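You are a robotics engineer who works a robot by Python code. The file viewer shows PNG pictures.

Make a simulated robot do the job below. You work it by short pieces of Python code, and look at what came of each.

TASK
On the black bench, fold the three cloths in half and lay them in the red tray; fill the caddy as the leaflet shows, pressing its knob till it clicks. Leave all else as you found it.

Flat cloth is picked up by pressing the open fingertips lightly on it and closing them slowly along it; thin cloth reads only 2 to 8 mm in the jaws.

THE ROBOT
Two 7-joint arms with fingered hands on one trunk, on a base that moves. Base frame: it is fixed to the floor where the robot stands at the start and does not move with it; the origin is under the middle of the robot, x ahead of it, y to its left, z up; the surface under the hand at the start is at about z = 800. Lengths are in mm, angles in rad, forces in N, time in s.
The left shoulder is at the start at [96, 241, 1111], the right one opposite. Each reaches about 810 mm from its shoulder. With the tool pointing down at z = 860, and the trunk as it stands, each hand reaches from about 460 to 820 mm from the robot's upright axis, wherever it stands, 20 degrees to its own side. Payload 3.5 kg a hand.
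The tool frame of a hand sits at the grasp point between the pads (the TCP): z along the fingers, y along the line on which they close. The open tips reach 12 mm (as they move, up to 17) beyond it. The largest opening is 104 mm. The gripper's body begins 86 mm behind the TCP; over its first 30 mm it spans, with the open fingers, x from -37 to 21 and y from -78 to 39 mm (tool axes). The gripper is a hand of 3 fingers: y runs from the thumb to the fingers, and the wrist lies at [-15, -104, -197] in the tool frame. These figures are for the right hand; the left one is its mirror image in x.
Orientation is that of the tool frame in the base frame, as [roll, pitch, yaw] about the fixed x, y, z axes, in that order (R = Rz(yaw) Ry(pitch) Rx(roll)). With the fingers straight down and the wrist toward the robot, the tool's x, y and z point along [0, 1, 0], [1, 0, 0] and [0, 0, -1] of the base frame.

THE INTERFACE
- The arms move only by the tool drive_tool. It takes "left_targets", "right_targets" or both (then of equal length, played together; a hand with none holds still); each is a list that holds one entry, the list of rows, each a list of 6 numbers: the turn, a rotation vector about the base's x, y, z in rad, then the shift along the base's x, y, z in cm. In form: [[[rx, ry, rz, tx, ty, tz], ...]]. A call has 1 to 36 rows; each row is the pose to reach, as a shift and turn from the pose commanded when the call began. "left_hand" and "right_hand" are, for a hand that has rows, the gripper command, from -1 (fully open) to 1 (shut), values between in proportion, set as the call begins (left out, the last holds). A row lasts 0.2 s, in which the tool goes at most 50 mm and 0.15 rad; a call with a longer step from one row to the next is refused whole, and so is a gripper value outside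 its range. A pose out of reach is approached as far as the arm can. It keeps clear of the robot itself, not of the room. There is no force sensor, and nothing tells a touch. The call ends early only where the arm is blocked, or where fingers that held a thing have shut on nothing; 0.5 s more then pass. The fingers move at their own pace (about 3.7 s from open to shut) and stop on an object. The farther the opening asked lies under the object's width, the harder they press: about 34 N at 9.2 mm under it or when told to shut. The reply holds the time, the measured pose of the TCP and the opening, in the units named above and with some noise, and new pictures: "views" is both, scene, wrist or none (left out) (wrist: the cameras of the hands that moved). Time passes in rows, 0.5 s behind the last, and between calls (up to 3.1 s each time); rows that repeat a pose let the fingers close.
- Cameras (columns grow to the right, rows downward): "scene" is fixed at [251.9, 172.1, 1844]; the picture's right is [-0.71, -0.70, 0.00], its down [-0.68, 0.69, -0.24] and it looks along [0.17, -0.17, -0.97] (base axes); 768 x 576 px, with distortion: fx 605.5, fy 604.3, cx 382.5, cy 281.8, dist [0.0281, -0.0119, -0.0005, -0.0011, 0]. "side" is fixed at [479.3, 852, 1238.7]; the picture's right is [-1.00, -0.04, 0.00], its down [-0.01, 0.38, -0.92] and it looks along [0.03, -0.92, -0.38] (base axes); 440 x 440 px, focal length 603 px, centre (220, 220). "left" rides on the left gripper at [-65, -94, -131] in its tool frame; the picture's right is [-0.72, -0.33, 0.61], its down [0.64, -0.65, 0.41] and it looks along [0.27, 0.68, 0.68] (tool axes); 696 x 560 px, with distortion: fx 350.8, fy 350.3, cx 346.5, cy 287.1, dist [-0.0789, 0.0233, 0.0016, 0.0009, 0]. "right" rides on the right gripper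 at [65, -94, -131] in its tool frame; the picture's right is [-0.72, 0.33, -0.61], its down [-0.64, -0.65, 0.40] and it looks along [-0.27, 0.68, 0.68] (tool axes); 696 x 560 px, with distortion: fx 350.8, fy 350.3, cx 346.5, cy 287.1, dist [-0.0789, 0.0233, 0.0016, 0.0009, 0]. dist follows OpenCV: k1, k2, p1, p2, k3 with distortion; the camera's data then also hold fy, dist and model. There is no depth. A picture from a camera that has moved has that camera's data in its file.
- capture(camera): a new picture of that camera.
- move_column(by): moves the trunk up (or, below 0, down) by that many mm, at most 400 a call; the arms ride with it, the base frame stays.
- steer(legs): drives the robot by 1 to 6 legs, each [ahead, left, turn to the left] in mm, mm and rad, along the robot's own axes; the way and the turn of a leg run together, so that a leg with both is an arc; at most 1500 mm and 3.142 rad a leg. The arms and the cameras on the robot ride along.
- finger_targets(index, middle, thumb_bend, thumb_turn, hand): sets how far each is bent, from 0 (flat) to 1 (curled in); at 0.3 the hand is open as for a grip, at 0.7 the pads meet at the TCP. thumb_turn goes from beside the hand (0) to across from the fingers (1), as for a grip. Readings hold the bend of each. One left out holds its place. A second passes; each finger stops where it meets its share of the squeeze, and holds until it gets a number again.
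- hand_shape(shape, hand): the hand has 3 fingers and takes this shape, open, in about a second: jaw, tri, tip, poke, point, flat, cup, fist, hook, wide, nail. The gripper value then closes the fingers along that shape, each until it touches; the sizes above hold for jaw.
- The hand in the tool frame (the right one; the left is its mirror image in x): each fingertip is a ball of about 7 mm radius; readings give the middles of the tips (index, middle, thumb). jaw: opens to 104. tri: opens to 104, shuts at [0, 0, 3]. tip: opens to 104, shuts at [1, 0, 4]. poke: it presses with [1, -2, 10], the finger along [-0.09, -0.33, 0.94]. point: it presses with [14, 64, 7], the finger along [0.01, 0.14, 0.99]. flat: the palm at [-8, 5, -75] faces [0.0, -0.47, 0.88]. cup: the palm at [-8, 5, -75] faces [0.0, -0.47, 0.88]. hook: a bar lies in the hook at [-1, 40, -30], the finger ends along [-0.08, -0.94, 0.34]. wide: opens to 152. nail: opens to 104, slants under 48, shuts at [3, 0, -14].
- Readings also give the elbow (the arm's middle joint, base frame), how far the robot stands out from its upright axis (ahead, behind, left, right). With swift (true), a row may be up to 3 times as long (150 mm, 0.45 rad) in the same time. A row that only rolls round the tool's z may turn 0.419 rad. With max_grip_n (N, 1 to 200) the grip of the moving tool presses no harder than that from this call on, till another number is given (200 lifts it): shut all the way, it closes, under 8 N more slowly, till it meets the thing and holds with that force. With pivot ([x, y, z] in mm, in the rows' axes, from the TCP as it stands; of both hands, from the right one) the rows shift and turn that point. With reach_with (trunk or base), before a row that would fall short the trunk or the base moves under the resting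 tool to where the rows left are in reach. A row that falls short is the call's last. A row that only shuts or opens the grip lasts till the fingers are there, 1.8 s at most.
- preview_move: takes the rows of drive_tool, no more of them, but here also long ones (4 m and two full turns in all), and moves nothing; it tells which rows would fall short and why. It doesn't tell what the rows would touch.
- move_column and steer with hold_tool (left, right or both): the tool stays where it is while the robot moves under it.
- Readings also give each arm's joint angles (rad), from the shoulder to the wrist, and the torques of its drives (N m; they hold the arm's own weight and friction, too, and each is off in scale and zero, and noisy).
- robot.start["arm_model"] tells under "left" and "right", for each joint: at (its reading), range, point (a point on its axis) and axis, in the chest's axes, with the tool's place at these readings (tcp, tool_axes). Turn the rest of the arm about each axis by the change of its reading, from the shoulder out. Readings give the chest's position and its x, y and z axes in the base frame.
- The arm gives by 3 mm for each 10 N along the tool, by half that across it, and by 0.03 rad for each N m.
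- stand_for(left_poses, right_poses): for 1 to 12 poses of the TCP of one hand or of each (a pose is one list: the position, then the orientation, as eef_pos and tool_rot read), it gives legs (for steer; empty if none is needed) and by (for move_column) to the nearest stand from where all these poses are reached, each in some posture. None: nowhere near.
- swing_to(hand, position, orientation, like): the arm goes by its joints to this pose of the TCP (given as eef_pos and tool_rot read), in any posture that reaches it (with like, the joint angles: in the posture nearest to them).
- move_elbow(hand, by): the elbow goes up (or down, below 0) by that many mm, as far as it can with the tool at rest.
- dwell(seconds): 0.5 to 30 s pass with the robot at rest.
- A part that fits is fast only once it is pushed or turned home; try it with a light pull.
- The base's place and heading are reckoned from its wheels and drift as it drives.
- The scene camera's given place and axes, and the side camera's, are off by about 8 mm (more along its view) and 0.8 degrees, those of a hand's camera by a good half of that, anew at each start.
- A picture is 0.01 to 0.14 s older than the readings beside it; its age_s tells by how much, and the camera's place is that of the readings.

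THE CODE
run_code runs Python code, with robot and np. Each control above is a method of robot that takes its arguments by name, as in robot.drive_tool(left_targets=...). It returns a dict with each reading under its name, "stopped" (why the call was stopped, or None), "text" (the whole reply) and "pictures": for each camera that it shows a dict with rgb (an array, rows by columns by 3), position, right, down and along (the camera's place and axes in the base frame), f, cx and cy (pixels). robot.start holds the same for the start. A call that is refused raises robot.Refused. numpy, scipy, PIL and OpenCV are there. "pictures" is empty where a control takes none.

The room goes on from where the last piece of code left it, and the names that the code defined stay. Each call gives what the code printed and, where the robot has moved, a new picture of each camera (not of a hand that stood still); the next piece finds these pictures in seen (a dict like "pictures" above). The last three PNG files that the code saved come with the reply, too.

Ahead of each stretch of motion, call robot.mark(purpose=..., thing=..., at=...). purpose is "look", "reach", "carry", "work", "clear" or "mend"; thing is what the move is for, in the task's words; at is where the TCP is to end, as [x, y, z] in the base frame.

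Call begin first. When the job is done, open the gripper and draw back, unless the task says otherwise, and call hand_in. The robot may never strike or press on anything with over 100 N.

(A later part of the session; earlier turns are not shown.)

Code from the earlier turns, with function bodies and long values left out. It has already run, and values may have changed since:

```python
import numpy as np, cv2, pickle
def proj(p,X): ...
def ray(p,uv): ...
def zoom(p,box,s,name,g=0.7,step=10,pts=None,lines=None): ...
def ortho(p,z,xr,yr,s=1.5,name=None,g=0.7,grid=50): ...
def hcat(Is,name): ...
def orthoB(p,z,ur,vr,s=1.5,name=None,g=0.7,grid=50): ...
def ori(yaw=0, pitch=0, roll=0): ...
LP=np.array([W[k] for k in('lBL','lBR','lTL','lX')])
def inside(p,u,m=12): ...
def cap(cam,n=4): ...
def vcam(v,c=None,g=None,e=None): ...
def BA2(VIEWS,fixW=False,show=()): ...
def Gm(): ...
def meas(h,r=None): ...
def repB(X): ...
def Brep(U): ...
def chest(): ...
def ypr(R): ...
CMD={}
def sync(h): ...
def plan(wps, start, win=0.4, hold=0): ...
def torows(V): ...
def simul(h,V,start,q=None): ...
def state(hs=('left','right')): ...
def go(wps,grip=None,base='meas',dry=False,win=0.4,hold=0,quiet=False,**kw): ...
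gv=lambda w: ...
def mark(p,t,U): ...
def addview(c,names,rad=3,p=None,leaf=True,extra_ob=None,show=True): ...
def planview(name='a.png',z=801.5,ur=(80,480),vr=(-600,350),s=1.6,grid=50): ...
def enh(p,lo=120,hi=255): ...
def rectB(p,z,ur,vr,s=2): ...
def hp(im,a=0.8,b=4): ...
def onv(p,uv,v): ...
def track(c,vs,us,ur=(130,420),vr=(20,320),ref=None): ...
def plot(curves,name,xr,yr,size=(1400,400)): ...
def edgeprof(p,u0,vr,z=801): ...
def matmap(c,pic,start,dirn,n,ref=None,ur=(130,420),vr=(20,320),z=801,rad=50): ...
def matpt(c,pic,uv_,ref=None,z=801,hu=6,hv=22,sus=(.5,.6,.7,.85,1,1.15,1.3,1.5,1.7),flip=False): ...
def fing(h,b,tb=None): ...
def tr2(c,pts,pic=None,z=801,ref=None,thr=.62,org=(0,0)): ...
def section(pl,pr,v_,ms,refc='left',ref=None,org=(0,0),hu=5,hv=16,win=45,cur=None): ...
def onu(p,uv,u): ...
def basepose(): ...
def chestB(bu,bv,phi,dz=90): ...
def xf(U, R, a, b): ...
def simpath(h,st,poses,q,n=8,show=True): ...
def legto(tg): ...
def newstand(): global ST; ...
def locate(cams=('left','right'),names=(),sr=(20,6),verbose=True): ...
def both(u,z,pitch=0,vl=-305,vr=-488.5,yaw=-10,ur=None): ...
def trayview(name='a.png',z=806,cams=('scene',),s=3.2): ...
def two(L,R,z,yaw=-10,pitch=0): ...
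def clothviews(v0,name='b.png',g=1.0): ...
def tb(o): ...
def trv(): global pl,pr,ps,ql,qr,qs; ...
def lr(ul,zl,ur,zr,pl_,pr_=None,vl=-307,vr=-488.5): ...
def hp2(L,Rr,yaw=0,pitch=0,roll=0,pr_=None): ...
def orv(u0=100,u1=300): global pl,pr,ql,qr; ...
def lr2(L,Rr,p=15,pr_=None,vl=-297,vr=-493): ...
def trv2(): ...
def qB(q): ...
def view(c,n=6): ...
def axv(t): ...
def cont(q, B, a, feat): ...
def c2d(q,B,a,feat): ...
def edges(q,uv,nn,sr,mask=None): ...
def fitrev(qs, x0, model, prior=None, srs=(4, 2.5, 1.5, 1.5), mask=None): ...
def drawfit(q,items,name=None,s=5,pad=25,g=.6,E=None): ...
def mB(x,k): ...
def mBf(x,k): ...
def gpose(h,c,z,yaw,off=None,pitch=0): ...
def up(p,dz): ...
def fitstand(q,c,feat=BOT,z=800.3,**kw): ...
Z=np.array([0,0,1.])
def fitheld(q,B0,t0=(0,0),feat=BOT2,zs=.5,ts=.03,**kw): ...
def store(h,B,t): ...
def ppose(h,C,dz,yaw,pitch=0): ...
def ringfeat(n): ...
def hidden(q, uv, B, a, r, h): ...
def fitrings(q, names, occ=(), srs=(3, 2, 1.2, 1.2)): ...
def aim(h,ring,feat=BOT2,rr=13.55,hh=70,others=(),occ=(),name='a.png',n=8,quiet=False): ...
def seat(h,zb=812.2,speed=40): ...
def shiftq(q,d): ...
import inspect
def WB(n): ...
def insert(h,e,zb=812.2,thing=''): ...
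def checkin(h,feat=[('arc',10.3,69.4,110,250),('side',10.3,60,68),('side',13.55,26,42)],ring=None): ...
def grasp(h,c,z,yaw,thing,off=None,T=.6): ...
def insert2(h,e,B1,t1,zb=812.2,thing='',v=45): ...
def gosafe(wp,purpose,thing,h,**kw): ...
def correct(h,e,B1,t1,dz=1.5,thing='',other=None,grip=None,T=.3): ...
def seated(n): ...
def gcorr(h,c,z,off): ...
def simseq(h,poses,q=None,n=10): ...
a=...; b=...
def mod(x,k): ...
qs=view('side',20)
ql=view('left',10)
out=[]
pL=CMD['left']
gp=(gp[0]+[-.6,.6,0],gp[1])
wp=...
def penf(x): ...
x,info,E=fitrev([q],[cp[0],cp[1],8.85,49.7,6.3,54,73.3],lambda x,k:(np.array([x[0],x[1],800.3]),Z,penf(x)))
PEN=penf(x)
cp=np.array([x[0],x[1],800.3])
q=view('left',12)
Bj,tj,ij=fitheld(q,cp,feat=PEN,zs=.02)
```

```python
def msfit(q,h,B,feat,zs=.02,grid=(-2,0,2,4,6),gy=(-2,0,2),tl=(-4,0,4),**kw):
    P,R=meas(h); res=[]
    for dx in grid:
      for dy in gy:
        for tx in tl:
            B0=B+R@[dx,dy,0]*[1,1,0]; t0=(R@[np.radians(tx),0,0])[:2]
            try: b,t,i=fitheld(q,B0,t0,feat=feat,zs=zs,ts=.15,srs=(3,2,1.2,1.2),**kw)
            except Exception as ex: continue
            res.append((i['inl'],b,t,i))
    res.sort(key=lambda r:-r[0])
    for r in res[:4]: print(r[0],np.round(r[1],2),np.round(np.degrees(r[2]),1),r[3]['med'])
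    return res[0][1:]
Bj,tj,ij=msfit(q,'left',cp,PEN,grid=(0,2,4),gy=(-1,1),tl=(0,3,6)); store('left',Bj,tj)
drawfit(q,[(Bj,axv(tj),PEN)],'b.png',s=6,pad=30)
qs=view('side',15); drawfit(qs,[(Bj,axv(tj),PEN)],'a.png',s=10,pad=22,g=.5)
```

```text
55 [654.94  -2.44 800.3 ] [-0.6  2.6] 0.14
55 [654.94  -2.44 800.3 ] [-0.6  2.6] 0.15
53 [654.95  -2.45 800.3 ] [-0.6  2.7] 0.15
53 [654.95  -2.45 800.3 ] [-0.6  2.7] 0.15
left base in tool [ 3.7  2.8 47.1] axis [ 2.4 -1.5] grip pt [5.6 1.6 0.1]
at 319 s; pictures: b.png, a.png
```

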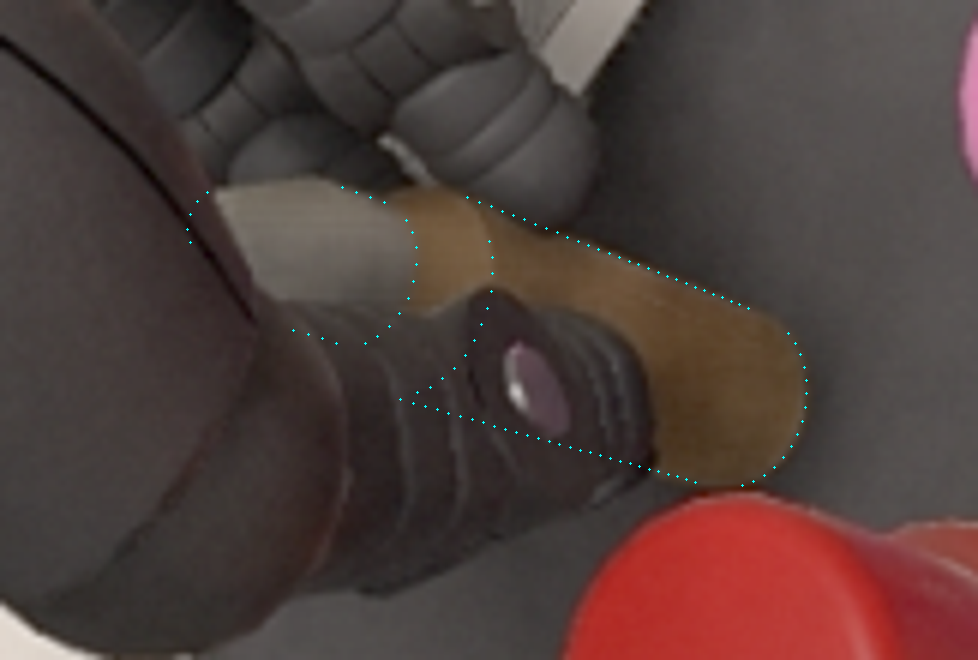

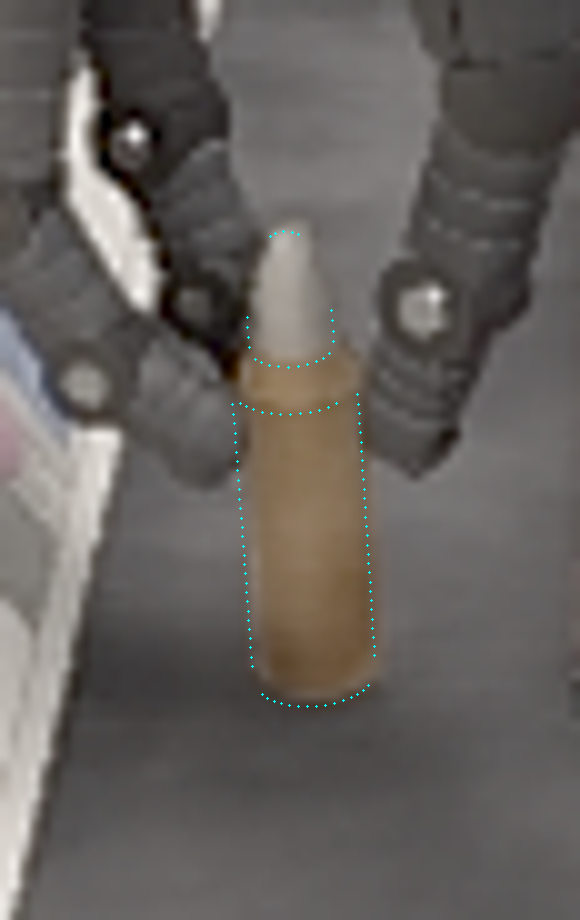

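```python
pL=CMD['left']; pr=ppose('left',WB('r_p2')+[-1.0,0,0],3,-18)
wp=[({'left':up(pL,75)},150),
    ({'left':(pL[0]+[-18,-25,100],pL[1])},170),
    ({'left':(np.array([560,-150,946.]),pr[1])},200),
    ({'left':(pr[0]+[3,4,32],pr[1])},160),
    ({'left':up(pr,12)},90),
    ({'left':pr},45)]
V,_=plan(wp,{'left':pL}); print([np.round(pL[0]+a[3:]).astype(int).tolist() for a in V['left']])
if gosafe(wp,'carry','first pen','left'):
    e,B1,t1,q=aim('left','r_p2',feat=PEN,rr=8.94,hh=55,n=16,name=None)
    drawfit(q,[(B1,axv(t1),PEN),(B1+e,Z,ringfeat('r_p2'))],'a.png',s=7,pad=25,g=.5)
```

```text
[[651, -5, 854], [651, -5, 873], [650, -6, 901], [644, -14, 926], [631, -34, 941], [613, -63, 946], [593, -95, 946], [574, -127, 946], [556, -155, 941], [539, -180, 932], [525, -199, 920], [517, -210, 907], [515, -213, 895], [515, -213, 888], [515, -213, 886]]
left ik err 0.0 min elbow v 89
t 322.8
left P[ 515.1 -214.1  886.8] ypr[-17.9  -1.7  -2.2] w9.8 elbow[ 341.   88. 1120.] q[ 1.41 -0.16 -1.58  1.1   0.72 -1.23  1.17] tq[15.  -3.4  6.6  1.6 -0.4  0.4  0.1] err[ 0.3 -1.   0.7]
   tips [[-5.6, 7.3, 4.3], [11.4, 10.7, 4.4], [0.2, -14.7, 2.9]] [0.7, 0.67, 0.64, 1.0]
left base [ 517.92 -209.23  839.81] tilt [0.5 0. ] (pred diff [-0.17  0.15  0.  ]) inl 59/108 med 0.13 | ring shift [-0.93 -0.73] inl 46/56 med 0.14 
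  -> move [ 0.15  0.3  -3.71]
at 323 s; pictures: scene, left, side, a.png
```

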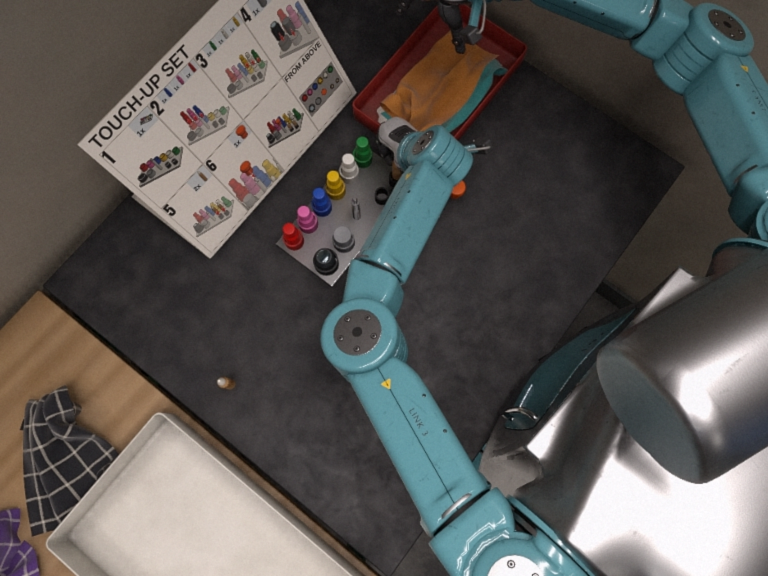

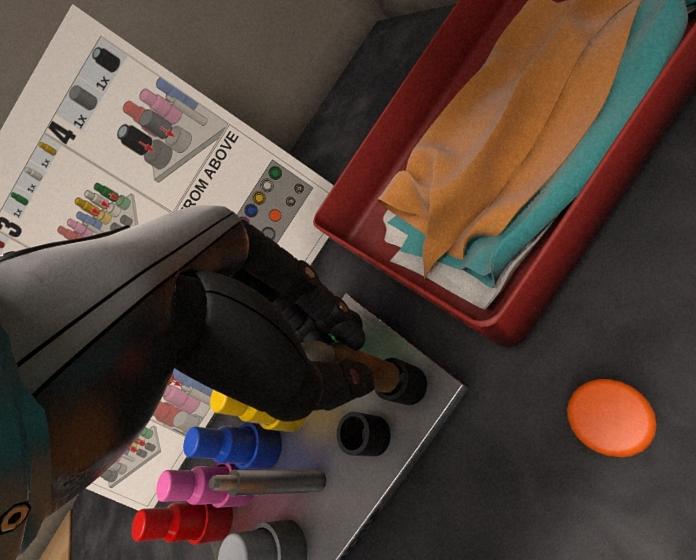

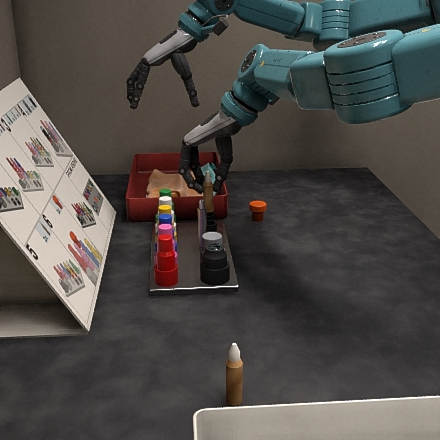

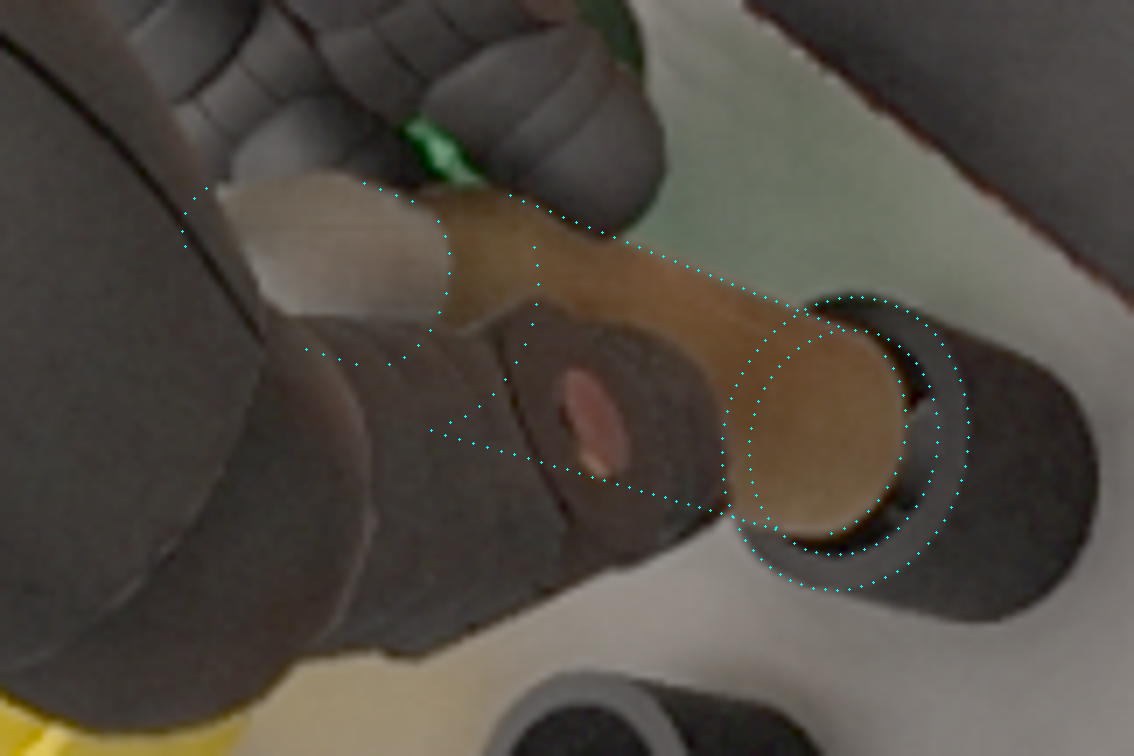

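```python
qk1=q
insert2('left',e,B1,t1*.7,thing='first pen')
checkin('left',feat=[('side',8.94,26,47)]+PEN[2:5],ring='r_p2')
qk2=view('left',16); qs=view('side',20)
u,v=proj(qs,np.array([[421.7,-261.4,815]]))[0]; I1=zoom(qs,(int(u)-20,int(v)-20,int(u)+20,int(v)+20),16,None,step=0)
u,v=proj(qk2,np.array([[532.5,-111.4,885]]))[0]; I2=zoom(qk2,(int(u)-35,int(v)-25,int(u)+45,int(v)+25),10,None,step=0,g=.5)
hcat([I1,I2],'b.png')
```

```text
left base in tool [ 3.7  2.6 47.1] axis [ 2.3 -1.4] grip pt [5.6 1.5 0.1]
STOPPED stopped in row 6 (left hand): the held thing left the tool; the commanded pose is now the measured one
t 324.7
left P[ 514.9 -213.4  859.1] ypr[-18.   -1.2  -2.6] w0.0 elbow[ 334.   85. 1106.] q[ 1.36 -0.18 -1.61  1.06  0.67 -1.18  1.18] tq[15.  -3.5  6.2  1.3 -0.4  0.3  0.2] err[ 0.3 -0.6  0.7]
   tips [[-5.6, 4.5, 4.7], [10.4, 4.0, 3.9], [-0.1, -8.5, 3.3]] [0.7, 0.71, 0.69, 1.0]
pred [ 518.3 -208.3  812.2] fit [ 532.8 -196.5  812.2] [-12.6 -13.7] {'n': 15, 'N': 58, 'inl': 8, 'med': 0.43, 'sd': array([6.25, 1.29, 0.02, 0.1 , 0.02])}
at 325 s; pictures: scene, left, side, a.png, b.png
```

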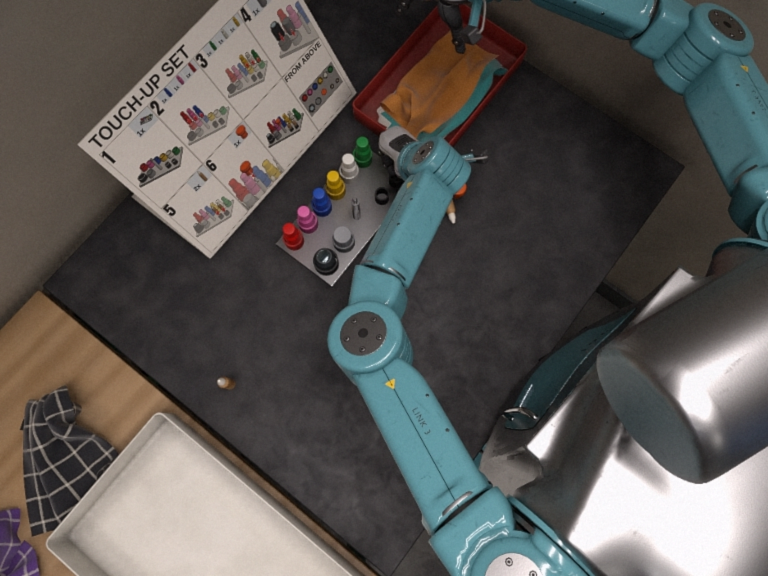

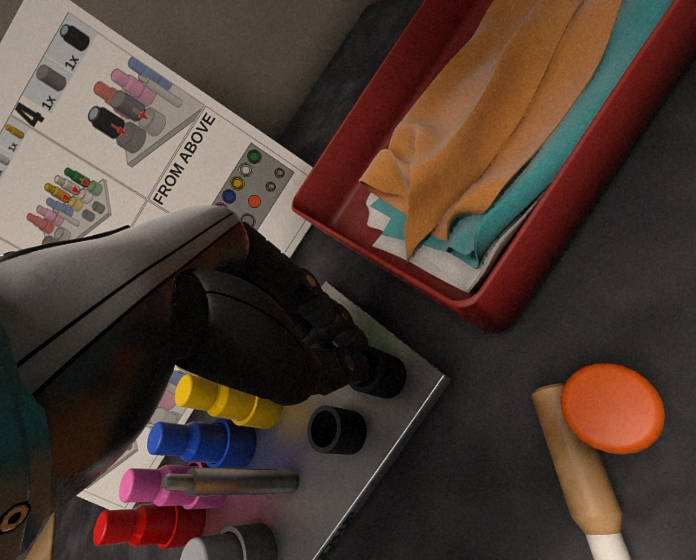

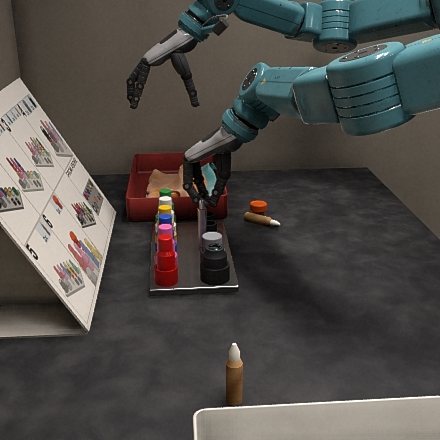

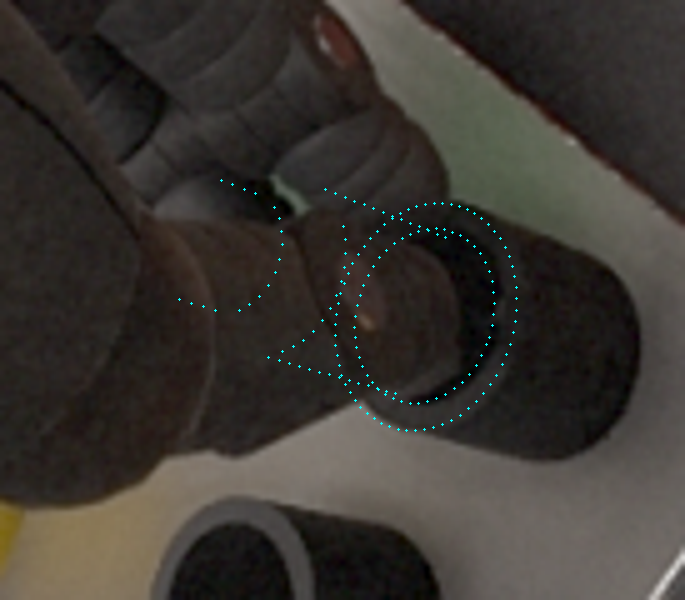

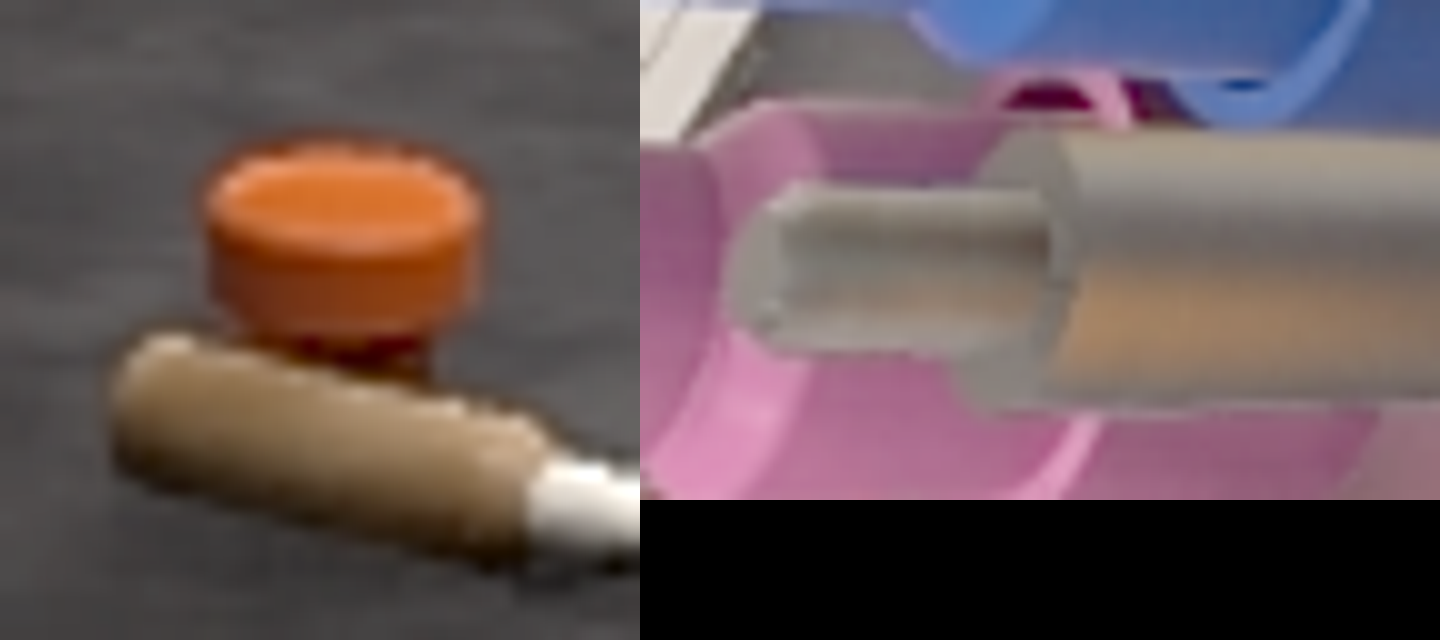

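```python
ql=view('left',16); qs=view('side',20); qc=view('scene',10); qr=view('right',10)
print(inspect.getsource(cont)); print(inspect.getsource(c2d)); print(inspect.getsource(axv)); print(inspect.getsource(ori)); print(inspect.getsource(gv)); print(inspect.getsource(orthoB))
d,i=fitrings(ql,['r_p1']); print('r_p1 shift',d,i)
def onz(q,uv,z):
    d=ray(q,uv) if 'ray' in globals() else None
    return d
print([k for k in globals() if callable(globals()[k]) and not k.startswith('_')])
zoom(ql,(500,340,696,560),4,'a.png',step=20)
```

```text
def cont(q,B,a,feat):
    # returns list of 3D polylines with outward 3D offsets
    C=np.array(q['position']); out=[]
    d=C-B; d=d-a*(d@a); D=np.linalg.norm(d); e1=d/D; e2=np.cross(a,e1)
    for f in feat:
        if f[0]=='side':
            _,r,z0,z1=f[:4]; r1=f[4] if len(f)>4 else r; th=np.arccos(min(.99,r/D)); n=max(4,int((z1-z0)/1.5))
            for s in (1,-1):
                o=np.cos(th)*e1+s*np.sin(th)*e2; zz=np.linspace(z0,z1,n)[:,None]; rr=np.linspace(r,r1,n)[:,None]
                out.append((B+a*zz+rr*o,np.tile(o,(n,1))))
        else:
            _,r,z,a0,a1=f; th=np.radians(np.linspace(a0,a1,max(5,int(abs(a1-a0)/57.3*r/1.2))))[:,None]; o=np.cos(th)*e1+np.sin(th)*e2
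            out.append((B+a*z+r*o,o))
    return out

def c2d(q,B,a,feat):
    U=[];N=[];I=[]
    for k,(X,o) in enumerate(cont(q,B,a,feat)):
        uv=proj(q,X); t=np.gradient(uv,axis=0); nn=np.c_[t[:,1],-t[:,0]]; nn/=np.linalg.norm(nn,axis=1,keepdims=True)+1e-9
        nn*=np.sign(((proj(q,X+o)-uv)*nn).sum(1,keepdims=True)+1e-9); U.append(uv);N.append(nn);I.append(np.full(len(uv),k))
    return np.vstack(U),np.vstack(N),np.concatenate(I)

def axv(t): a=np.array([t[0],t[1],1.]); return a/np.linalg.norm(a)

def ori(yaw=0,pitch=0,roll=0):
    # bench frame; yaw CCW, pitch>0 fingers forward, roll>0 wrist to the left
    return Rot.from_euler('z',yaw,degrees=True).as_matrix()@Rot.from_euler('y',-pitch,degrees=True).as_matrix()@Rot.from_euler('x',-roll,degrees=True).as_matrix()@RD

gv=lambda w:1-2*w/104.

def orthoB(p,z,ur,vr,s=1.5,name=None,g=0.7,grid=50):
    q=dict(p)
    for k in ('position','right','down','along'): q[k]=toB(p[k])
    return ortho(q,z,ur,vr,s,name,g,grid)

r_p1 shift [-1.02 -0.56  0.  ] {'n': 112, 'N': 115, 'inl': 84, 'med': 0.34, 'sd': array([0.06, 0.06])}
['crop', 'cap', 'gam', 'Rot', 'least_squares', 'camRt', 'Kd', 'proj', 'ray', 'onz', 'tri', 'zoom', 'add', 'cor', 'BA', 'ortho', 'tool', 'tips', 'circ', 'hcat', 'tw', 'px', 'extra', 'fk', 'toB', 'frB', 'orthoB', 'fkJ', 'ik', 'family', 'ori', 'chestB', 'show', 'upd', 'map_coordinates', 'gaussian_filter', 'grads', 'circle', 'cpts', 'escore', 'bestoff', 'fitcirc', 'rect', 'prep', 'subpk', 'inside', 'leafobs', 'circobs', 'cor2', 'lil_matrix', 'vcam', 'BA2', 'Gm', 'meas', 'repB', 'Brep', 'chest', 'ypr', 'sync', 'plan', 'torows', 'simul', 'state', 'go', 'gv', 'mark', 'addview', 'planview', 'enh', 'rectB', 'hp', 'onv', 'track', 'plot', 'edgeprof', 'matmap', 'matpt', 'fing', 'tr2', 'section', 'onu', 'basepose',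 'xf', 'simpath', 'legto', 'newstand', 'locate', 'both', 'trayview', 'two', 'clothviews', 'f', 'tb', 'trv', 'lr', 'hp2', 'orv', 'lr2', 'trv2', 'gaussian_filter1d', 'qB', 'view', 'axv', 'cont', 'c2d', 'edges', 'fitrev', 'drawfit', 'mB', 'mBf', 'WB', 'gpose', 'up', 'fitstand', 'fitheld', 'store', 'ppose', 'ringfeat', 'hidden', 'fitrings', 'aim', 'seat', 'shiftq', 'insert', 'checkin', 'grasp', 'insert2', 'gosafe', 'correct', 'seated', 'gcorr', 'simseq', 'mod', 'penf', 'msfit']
at 325 s; pictures: a.png
```

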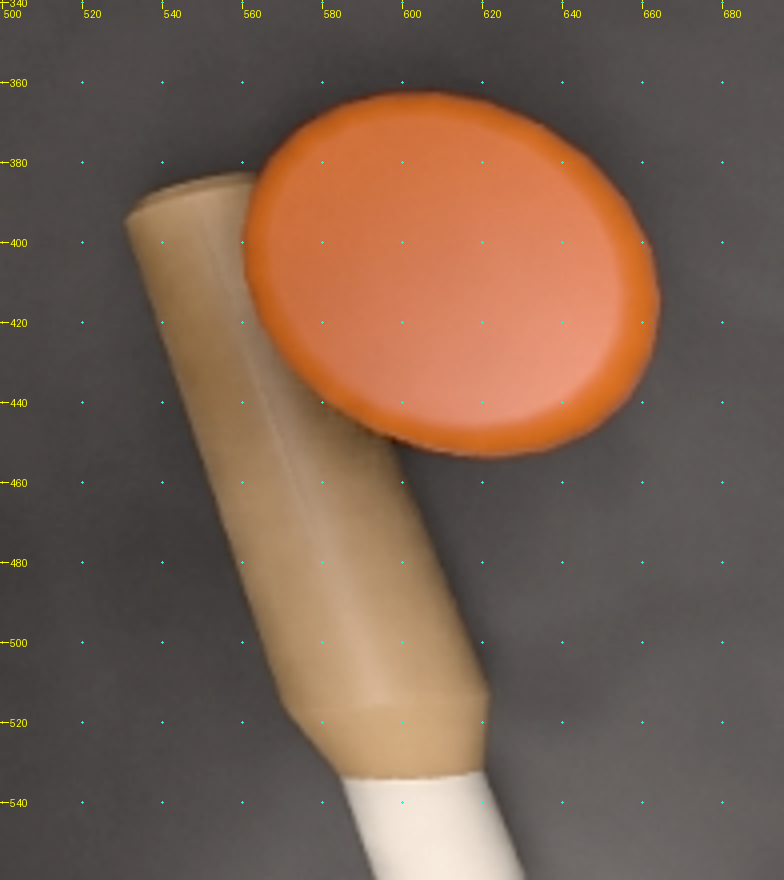

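```python
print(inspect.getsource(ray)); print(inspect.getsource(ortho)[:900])
def onz(q,uv,z):
    d=np.array(ray(q,uv)).reshape(-1,3); C=np.array(q['position'],float); X=C+d*((z-C[2])/d[:,2:3]); return X[0] if np.ndim(uv)==1 else X
a=onz(ql,(548,388),809.3); b=onz(ql,(596,515),809.3); print(a,b,np.linalg.norm(b-a))
def lying(x): return np.array([x[0],x[1],809.25]),np.array([np.cos(x[2]),np.sin(x[2]),0])
LP=[('side',8.94,2,47),('side',6.0,56.5,61),('arc',6.0,55.6,-70,70)]
x,info,E=fitrev([ql],[a[0],a[1],np.arctan2(*(b-a)[1::-1])],lambda x,k:(*lying(x),LP)); print(x,np.degrees(x[2]),info)
PB,PA=lying(x)
xk,info,E=fitrev([ql],[421.7,-261.4,15.5],lambda x,k:(np.array([x[0],x[1],800.3]),Z,[('arc',x[2],30,0,355)])); print(xk,info)
KN=[('arc',xk[2],30,0,355),('arc',xk[2],18,0,355),('side',10.5,0,18)]
KB=np.array([xk[0],xk[1],800.3])
hcat([drawfit(ql,[(PB,PA,LP+[('arc',8.94,0,0,355)]),(KB,Z,KN)],None,s=3.5,pad=10),drawfit(qs,[(PB,PA,LP),(KB,Z,KN)],None,s=12,pad=6),drawfit(qc,[(PB,PA,LP),(KB,Z,KN)],None,s=8,pad=10)],'a.png')
print('pen base',PB,'tip',PB+74*PA,'knob along/perp',(KB-PB)@PA,np.cross(PA,KB-PB)[2])
```

```text
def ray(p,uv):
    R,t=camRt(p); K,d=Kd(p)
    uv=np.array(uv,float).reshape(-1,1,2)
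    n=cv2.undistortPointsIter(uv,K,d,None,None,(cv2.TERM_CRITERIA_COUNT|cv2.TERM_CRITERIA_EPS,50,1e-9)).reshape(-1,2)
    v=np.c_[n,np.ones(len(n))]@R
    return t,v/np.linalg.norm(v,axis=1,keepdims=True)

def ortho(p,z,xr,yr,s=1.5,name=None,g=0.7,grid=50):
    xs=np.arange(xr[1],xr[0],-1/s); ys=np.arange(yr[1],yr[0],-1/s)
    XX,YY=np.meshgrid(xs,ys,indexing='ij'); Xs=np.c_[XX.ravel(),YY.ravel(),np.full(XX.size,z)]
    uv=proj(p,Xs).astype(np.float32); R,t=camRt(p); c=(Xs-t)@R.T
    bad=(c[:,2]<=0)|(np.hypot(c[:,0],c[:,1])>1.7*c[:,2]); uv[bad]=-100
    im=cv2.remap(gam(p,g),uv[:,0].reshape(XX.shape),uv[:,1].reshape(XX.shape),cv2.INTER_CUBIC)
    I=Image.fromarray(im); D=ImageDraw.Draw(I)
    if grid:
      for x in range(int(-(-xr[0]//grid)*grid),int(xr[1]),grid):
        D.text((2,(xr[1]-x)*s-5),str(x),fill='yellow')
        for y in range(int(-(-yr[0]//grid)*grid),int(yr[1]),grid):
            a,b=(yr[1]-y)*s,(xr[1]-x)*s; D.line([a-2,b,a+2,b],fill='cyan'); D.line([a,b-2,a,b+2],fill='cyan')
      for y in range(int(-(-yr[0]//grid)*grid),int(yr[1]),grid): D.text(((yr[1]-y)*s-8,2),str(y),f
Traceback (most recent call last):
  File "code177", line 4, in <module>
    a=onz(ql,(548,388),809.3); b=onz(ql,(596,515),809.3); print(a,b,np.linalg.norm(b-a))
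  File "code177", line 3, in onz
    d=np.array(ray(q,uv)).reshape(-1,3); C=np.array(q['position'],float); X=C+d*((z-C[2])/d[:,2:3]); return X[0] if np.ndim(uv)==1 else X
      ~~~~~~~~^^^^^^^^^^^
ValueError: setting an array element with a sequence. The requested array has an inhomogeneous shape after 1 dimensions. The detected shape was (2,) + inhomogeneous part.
at 325 s; pictures: none, as the robot has not moved
```

```python
def onz(q,uv,z):
    C,d=ray(q,uv); X=C+d*((z-C[2])/d[:,2:3]); return X[0] if np.ndim(uv)==1 else X
a=onz(ql,(548,388),809.3); b=onz(ql,(596,515),809.3); print(a,b,np.linalg.norm(b-a))
def lying(x): return np.array([x[0],x[1],809.25]),np.array([np.cos(x[2]),np.sin(x[2]),0])
LP=[('side',8.94,2,47),('side',6.0,56.5,61),('arc',6.0,55.6,-70,70)]
x,info,E=fitrev([ql],[a[0],a[1],np.arctan2(*(b-a)[1::-1])],lambda x,k:(*lying(x),LP)); print(x,np.degrees(x[2]),info)
PB,PA=lying(x)
xk,info,E=fitrev([ql],[421.7,-261.4,15.5],lambda x,k:(np.array([x[0],x[1],800.3]),Z,[('arc',x[2],30,0,355)])); print(xk,info)
KN=[('arc',xk[2],30,0,355),('arc',xk[2],18,0,355),('side',10.5,0,18)]
KB=np.array([xk[0],xk[1],800.3])
hcat([drawfit(ql,[(PB,PA,LP+[('arc',8.94,0,0,355)]),(KB,Z,KN)],None,s=3.5,pad=10),drawfit(qs,[(PB,PA,LP),(KB,Z,KN)],None,s=12,pad=6),drawfit(qc,[(PB,PA,LP),(KB,Z,KN)],None,s=8,pad=10)],'a.png')
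print('pen base',PB,'tip',PB+74*PA,'knob along/perp',(KB-PB)@PA,np.cross(PA,KB-PB)[2])
print(robot.start['arm_model']['left'])
```

```text
[ 445.23 -256.55  809.3 ] [ 405.18 -225.91  809.3 ] 50.42585849313774
[ 444.27 -256.96    2.47] 141.3586984988498 {'n': 65, 'N': 80, 'inl': 58, 'med': 0.15, 'sd': array([0.04, 0.05, 0.  ])}
[ 421.7  -261.49   15.5 ] {'n': 57, 'N': 80, 'inl': 30, 'med': 0.41, 'sd': array([0.06, 0.05, 0.04])}
pen base [ 444.27 -256.96  809.25] tip [ 386.47 -210.76  809.25] knob along/perp 14.801946299047671 17.630109376539142
{'at': [1.46625, 0.90408, -0.68993, 2.50385, 1.25768, -2.00922, 1.27479], 'range': [[-1.15192, 2.96706], [-0.40143, 2.56563], [-2.56563, 2.56563], [0.03491, 2.51327], [-2.86234, 2.86234], [-2.00713, 2.00713], [-3.00197, 3.00197]], 'point': [[20.0, 173.5, 0.0], [20.0, 240.5, 0.0], [75.7, 311.6, -5.8], [222.1, 466.2, 1.1], [232.6, 393.4, 59.0], [204.2, 229.6, 149.4], [245.8, 229.5, 113.5]], 'axis': [[0.0, -1.0, 0.0], [0.1044, 0.0, 0.9945], [-0.6151, -0.7858, 0.0645], [0.5364, -0.477, -0.6962], [0.1501, 0.8657, -0.4775], [-0.6249, -0.2912, -0.7244], [-0.7574, 0.001, 0.6529]], 'slides': [False, False, False, False, False, False, False], 'tcp': [348.0, 214.2, -21.2], 'tool_axes': [[0.0011, 1.0, -0.0003], [0.9773, -0.001, 0.2119], [0.2119, -0.0005, -0.9773]]}
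at 325 s; pictures: a.png
```

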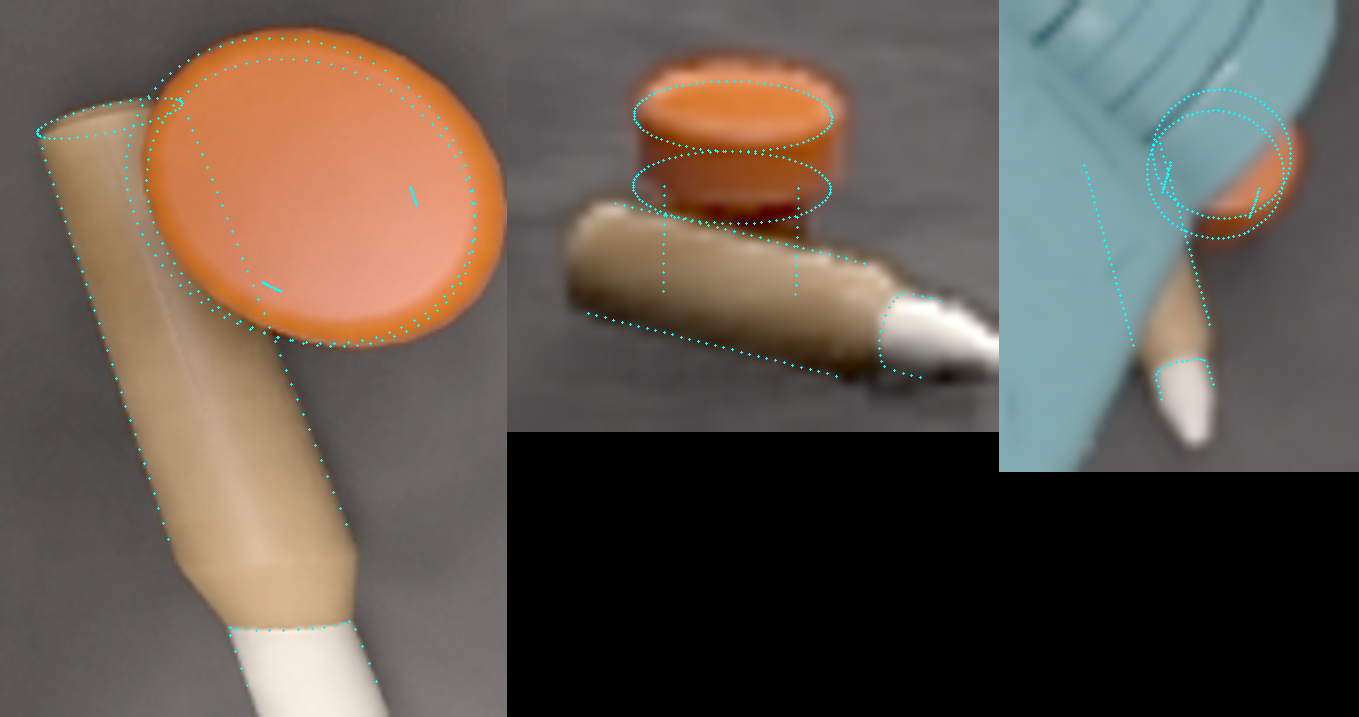

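```python
CMD['left']=meas('left'); pL=CMD['left']
gp=gpose('left',(515.3,256.6),847,0,off=(1.8,1.8,0)); gp=(gp[0]+[-.5,1.0,0],gp[1])
wp=[({'left':up(pL,40)},130),
   ({'left':(pL[0]+[-15,35,72],pL[1])},170),
   ({'left':(np.array([500,-40,932.]),ori(-10))},230),
   ({'left':(gp[0]+[0,-8,58],gp[1])},230),
   ({'left':up(gp,40)},110),
   ({'left':up(gp,16)},90),
   ({'left':gp},50)]
if gosafe(wp,'reach','second pen','left',grip={'left':gv(32)}):
    q=view('left',12); cp,info=fitstand(q,(515.3,256.6),feat=PEN); print(cp,info); P,R=meas('left'); print('pen in tool',R.T@(cp-P))
    drawfit(q,[(cp,Z,PEN)],'b.png',s=6,pad=30)
```

```text
left ik err 0.0 min elbow v 86
t 329.0
left P[512.7 256.2 846.7] ypr[-0.  -0.1  0.1] w28.6 elbow[ 213.  448. 1140.] q[ 1.22  1.19 -1.53  1.9   0.65 -0.88  1.15] tq[ 9.5  2.   7.5  1.4 -0.4  0.4  0.2] err[-0.3  0.4 -0.3]
   tips [[-6.0, 23.0, 4.0], [11.2, 22.9, 4.0], [-0.1, -22.7, 2.7]] [0.58, 0.58, 0.59, 1.0]
[515.61 256.95 800.3 ] {'n': 103, 'N': 108, 'inl': 92, 'med': 0.17, 'sd': array([0.05, 0.04])}
pen in tool [ 0.84  2.95 46.39]
at 329 s; pictures: scene, left, side, b.png
```

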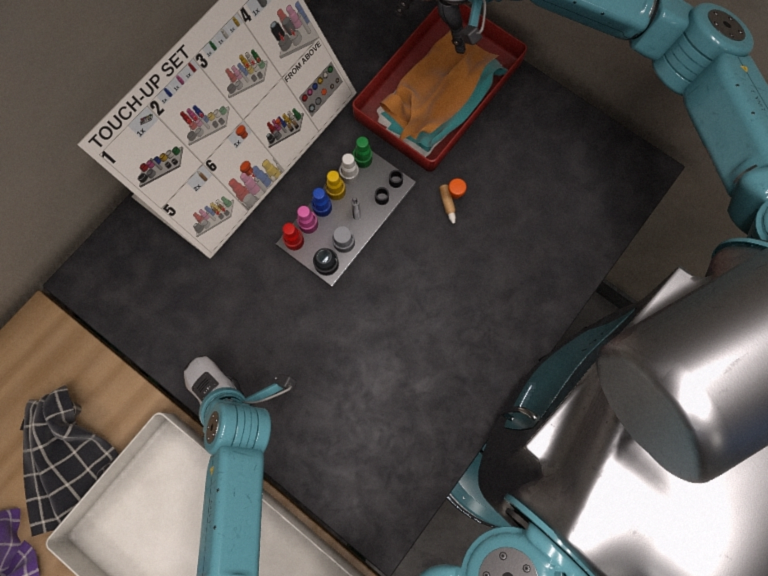

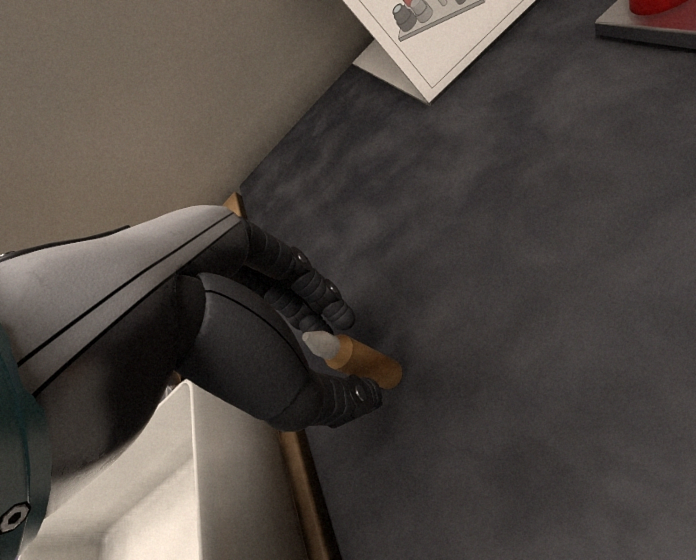

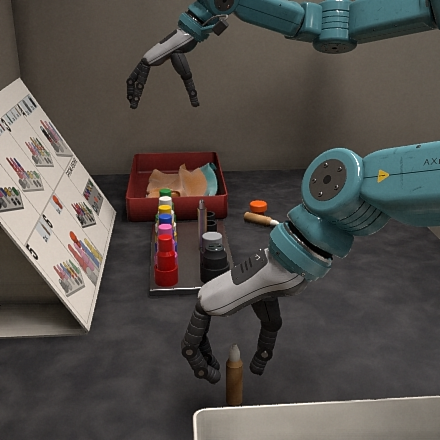

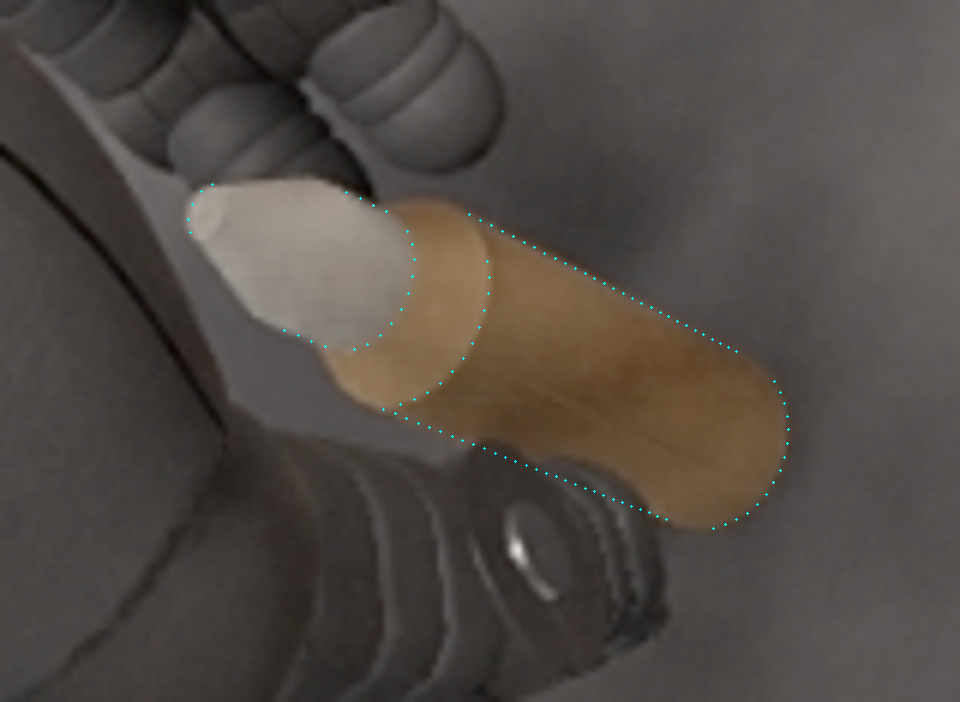

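```python
mark('reach','second pen',CMD['left'][0])
go([({'left':gcorr('left',cp,846.5,(3.0,2.0,0))},15,.9)],grip={'left':gv(7)},base='cmd',win=.2,max_grip_n=14)
q=view('left',12); Bj,tj,ij=msfit(q,'left',cp,PEN,grid=(-1,1,3),gy=(-1,1),tl=(-2,2)); store('left',Bj,tj)
drawfit(q,[(Bj,axv(tj),PEN)],'b.png',s=6,pad=40)
```

```text
t 331.7
left P[514.1 254.4 846.6] ypr[-0.  -0.   0.1] w12.3 elbow[ 215.  447. 1140.] q[ 1.22  1.19 -1.53  1.89  0.65 -0.89  1.15] tq[10.8  2.1  7.7  1.  -0.3  0.4  0.1] err[ 0.1  0.7 -0.2]
   tips [[-5.9, 12.5, 4.0], [12.1, 12.7, 4.3], [-0.1, -11.7, 1.4]] [0.66, 0.67, 0.65, 1.0]
76 [516.67 254.33 800.3 ] [2.3 2.5] 0.19
68 [516.82 254.48 800.3 ] [0.6 1.3] 0.18
60 [517.04 254.68 800.3 ] [-2.  -0.5] 0.15
43 [517.02 254.26 800.3 ] [-1.4  4.2] 0.27
left base in tool [ 0.1  2.6 46.3] axis [2.4 2.2] grip pt [2.  4.4 0.1]
at 332 s; pictures: scene, left, side, b.png
```

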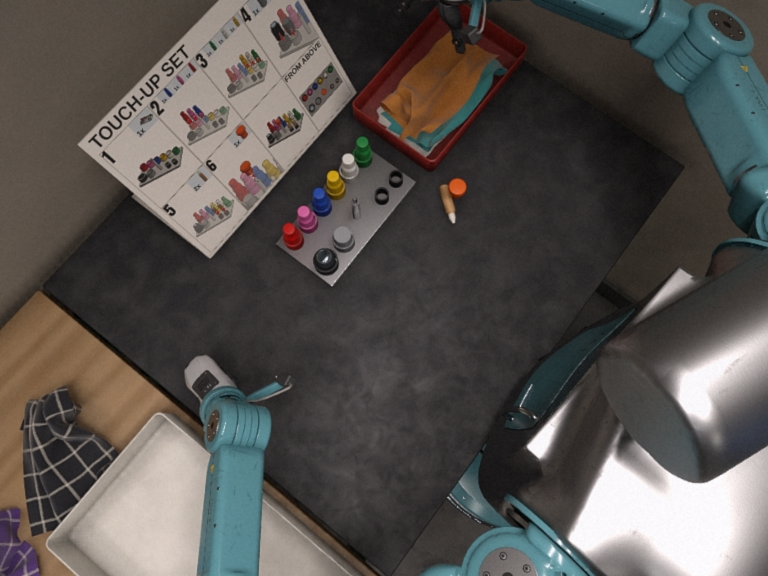

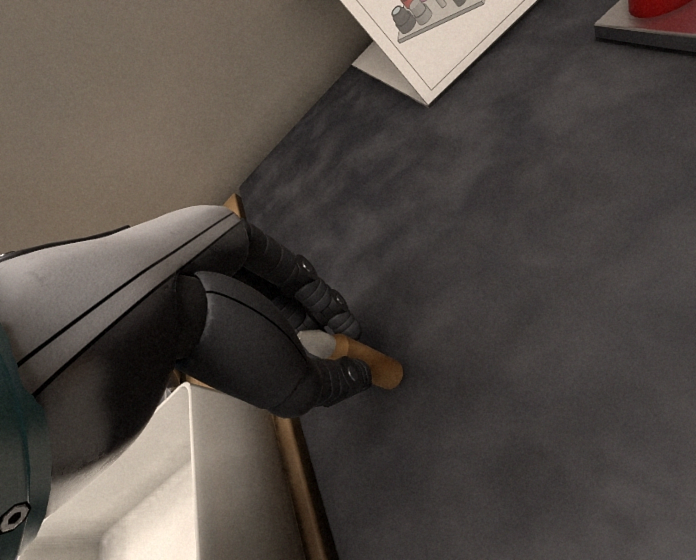

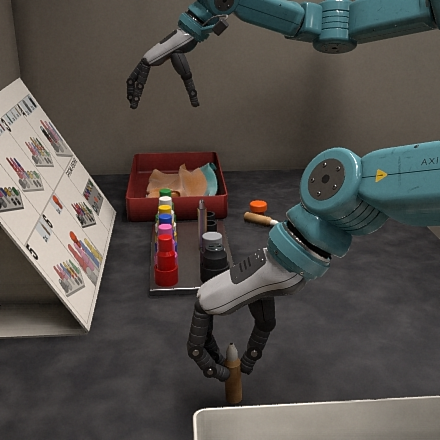

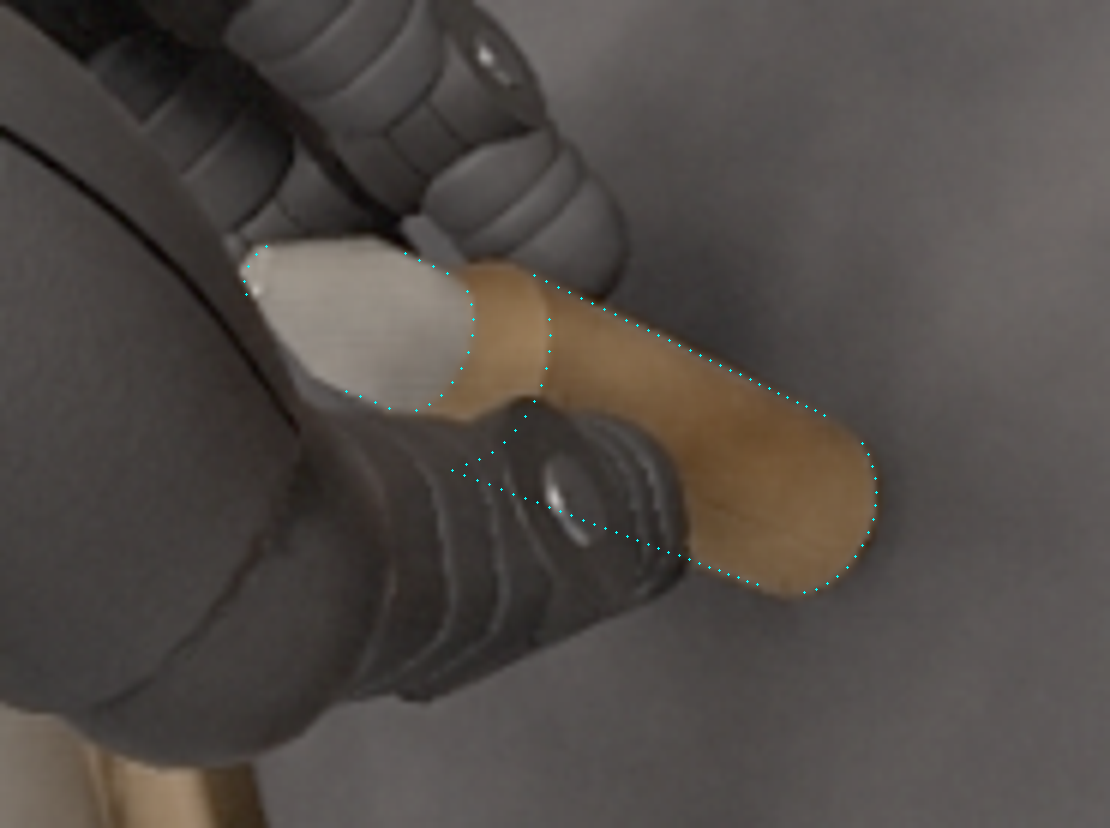

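```python
pL=CMD['left']; pr=ppose('left',WB('r_p1')+[-1.2,.2,0],2.2,-15)
wp=[({'left':up(pL,45)},150),
    ({'left':(pL[0]+[-8,-50,80],pL[1])},190),
    ({'left':(np.array([490,-105,926.]),pr[1])},230),
    ({'left':(pr[0]+[-3,4,24],pr[1])},160),
    ({'left':up(pr,11)},80),
    ({'left':pr},35)]
V,_=plan(wp,{'left':pL}); print([np.round(pL[0]+a[3:]).astype(int).tolist() for a in V['left']])
if gosafe(wp,'carry','second pen','left'):
    e,B1,t1,q=aim('left','r_p1',feat=PEN,rr=8.94,hh=55,n=24,name=None,others=['r_p2'])
    drawfit(q,[(B1,axv(t1),PEN),(B1+e,Z,ringfeat('r_p1'))],'a.png',s=7,pad=25,g=.5)
```

```text
[[514, 254, 854], [514, 252, 874], [512, 239, 899], [508, 211, 918], [504, 173, 926], [502, 129, 927], [500, 85, 926], [498, 41, 926], [495, -3, 926], [493, -47, 926], [492, -89, 925], [497, -123, 920], [505, -149, 911], [511, -164, 901], [512, -167, 891], [512, -167, 886], [512, -167, 884]]
left ik err 0.0 min elbow v 142
t 335.6
left P[ 512.6 -166.8  883.7] ypr[-15.1   2.4  -2.2] w10.9 elbow[ 350.  143. 1106.] q[ 1.37  0.02 -1.58  1.39  0.58 -1.31  1.31] tq[14.9 -2.1  7.3  1.9 -0.6  0.3  0.2] err[ 0.1  0.2 -0.7]
   tips [[-6.1, 11.7, 4.2], [10.3, 12.2, 3.2], [0.0, -14.0, 2.5]] [0.66, 0.67, 0.65, 1.0]
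left base [ 516.14 -165.76  837.59] tilt [-0.2 -0.3] (pred diff [-1.37  0.42  0.  ]) inl 75/108 med 0.12 | ring shift [-0.69 -0.97] inl 42/49 med 0.14 | others [-0.32 -0.74] inl 73/106 
  -> move [ 1.67 -1.61 -1.49]
at 336 s; pictures: scene, left, side, a.png
```

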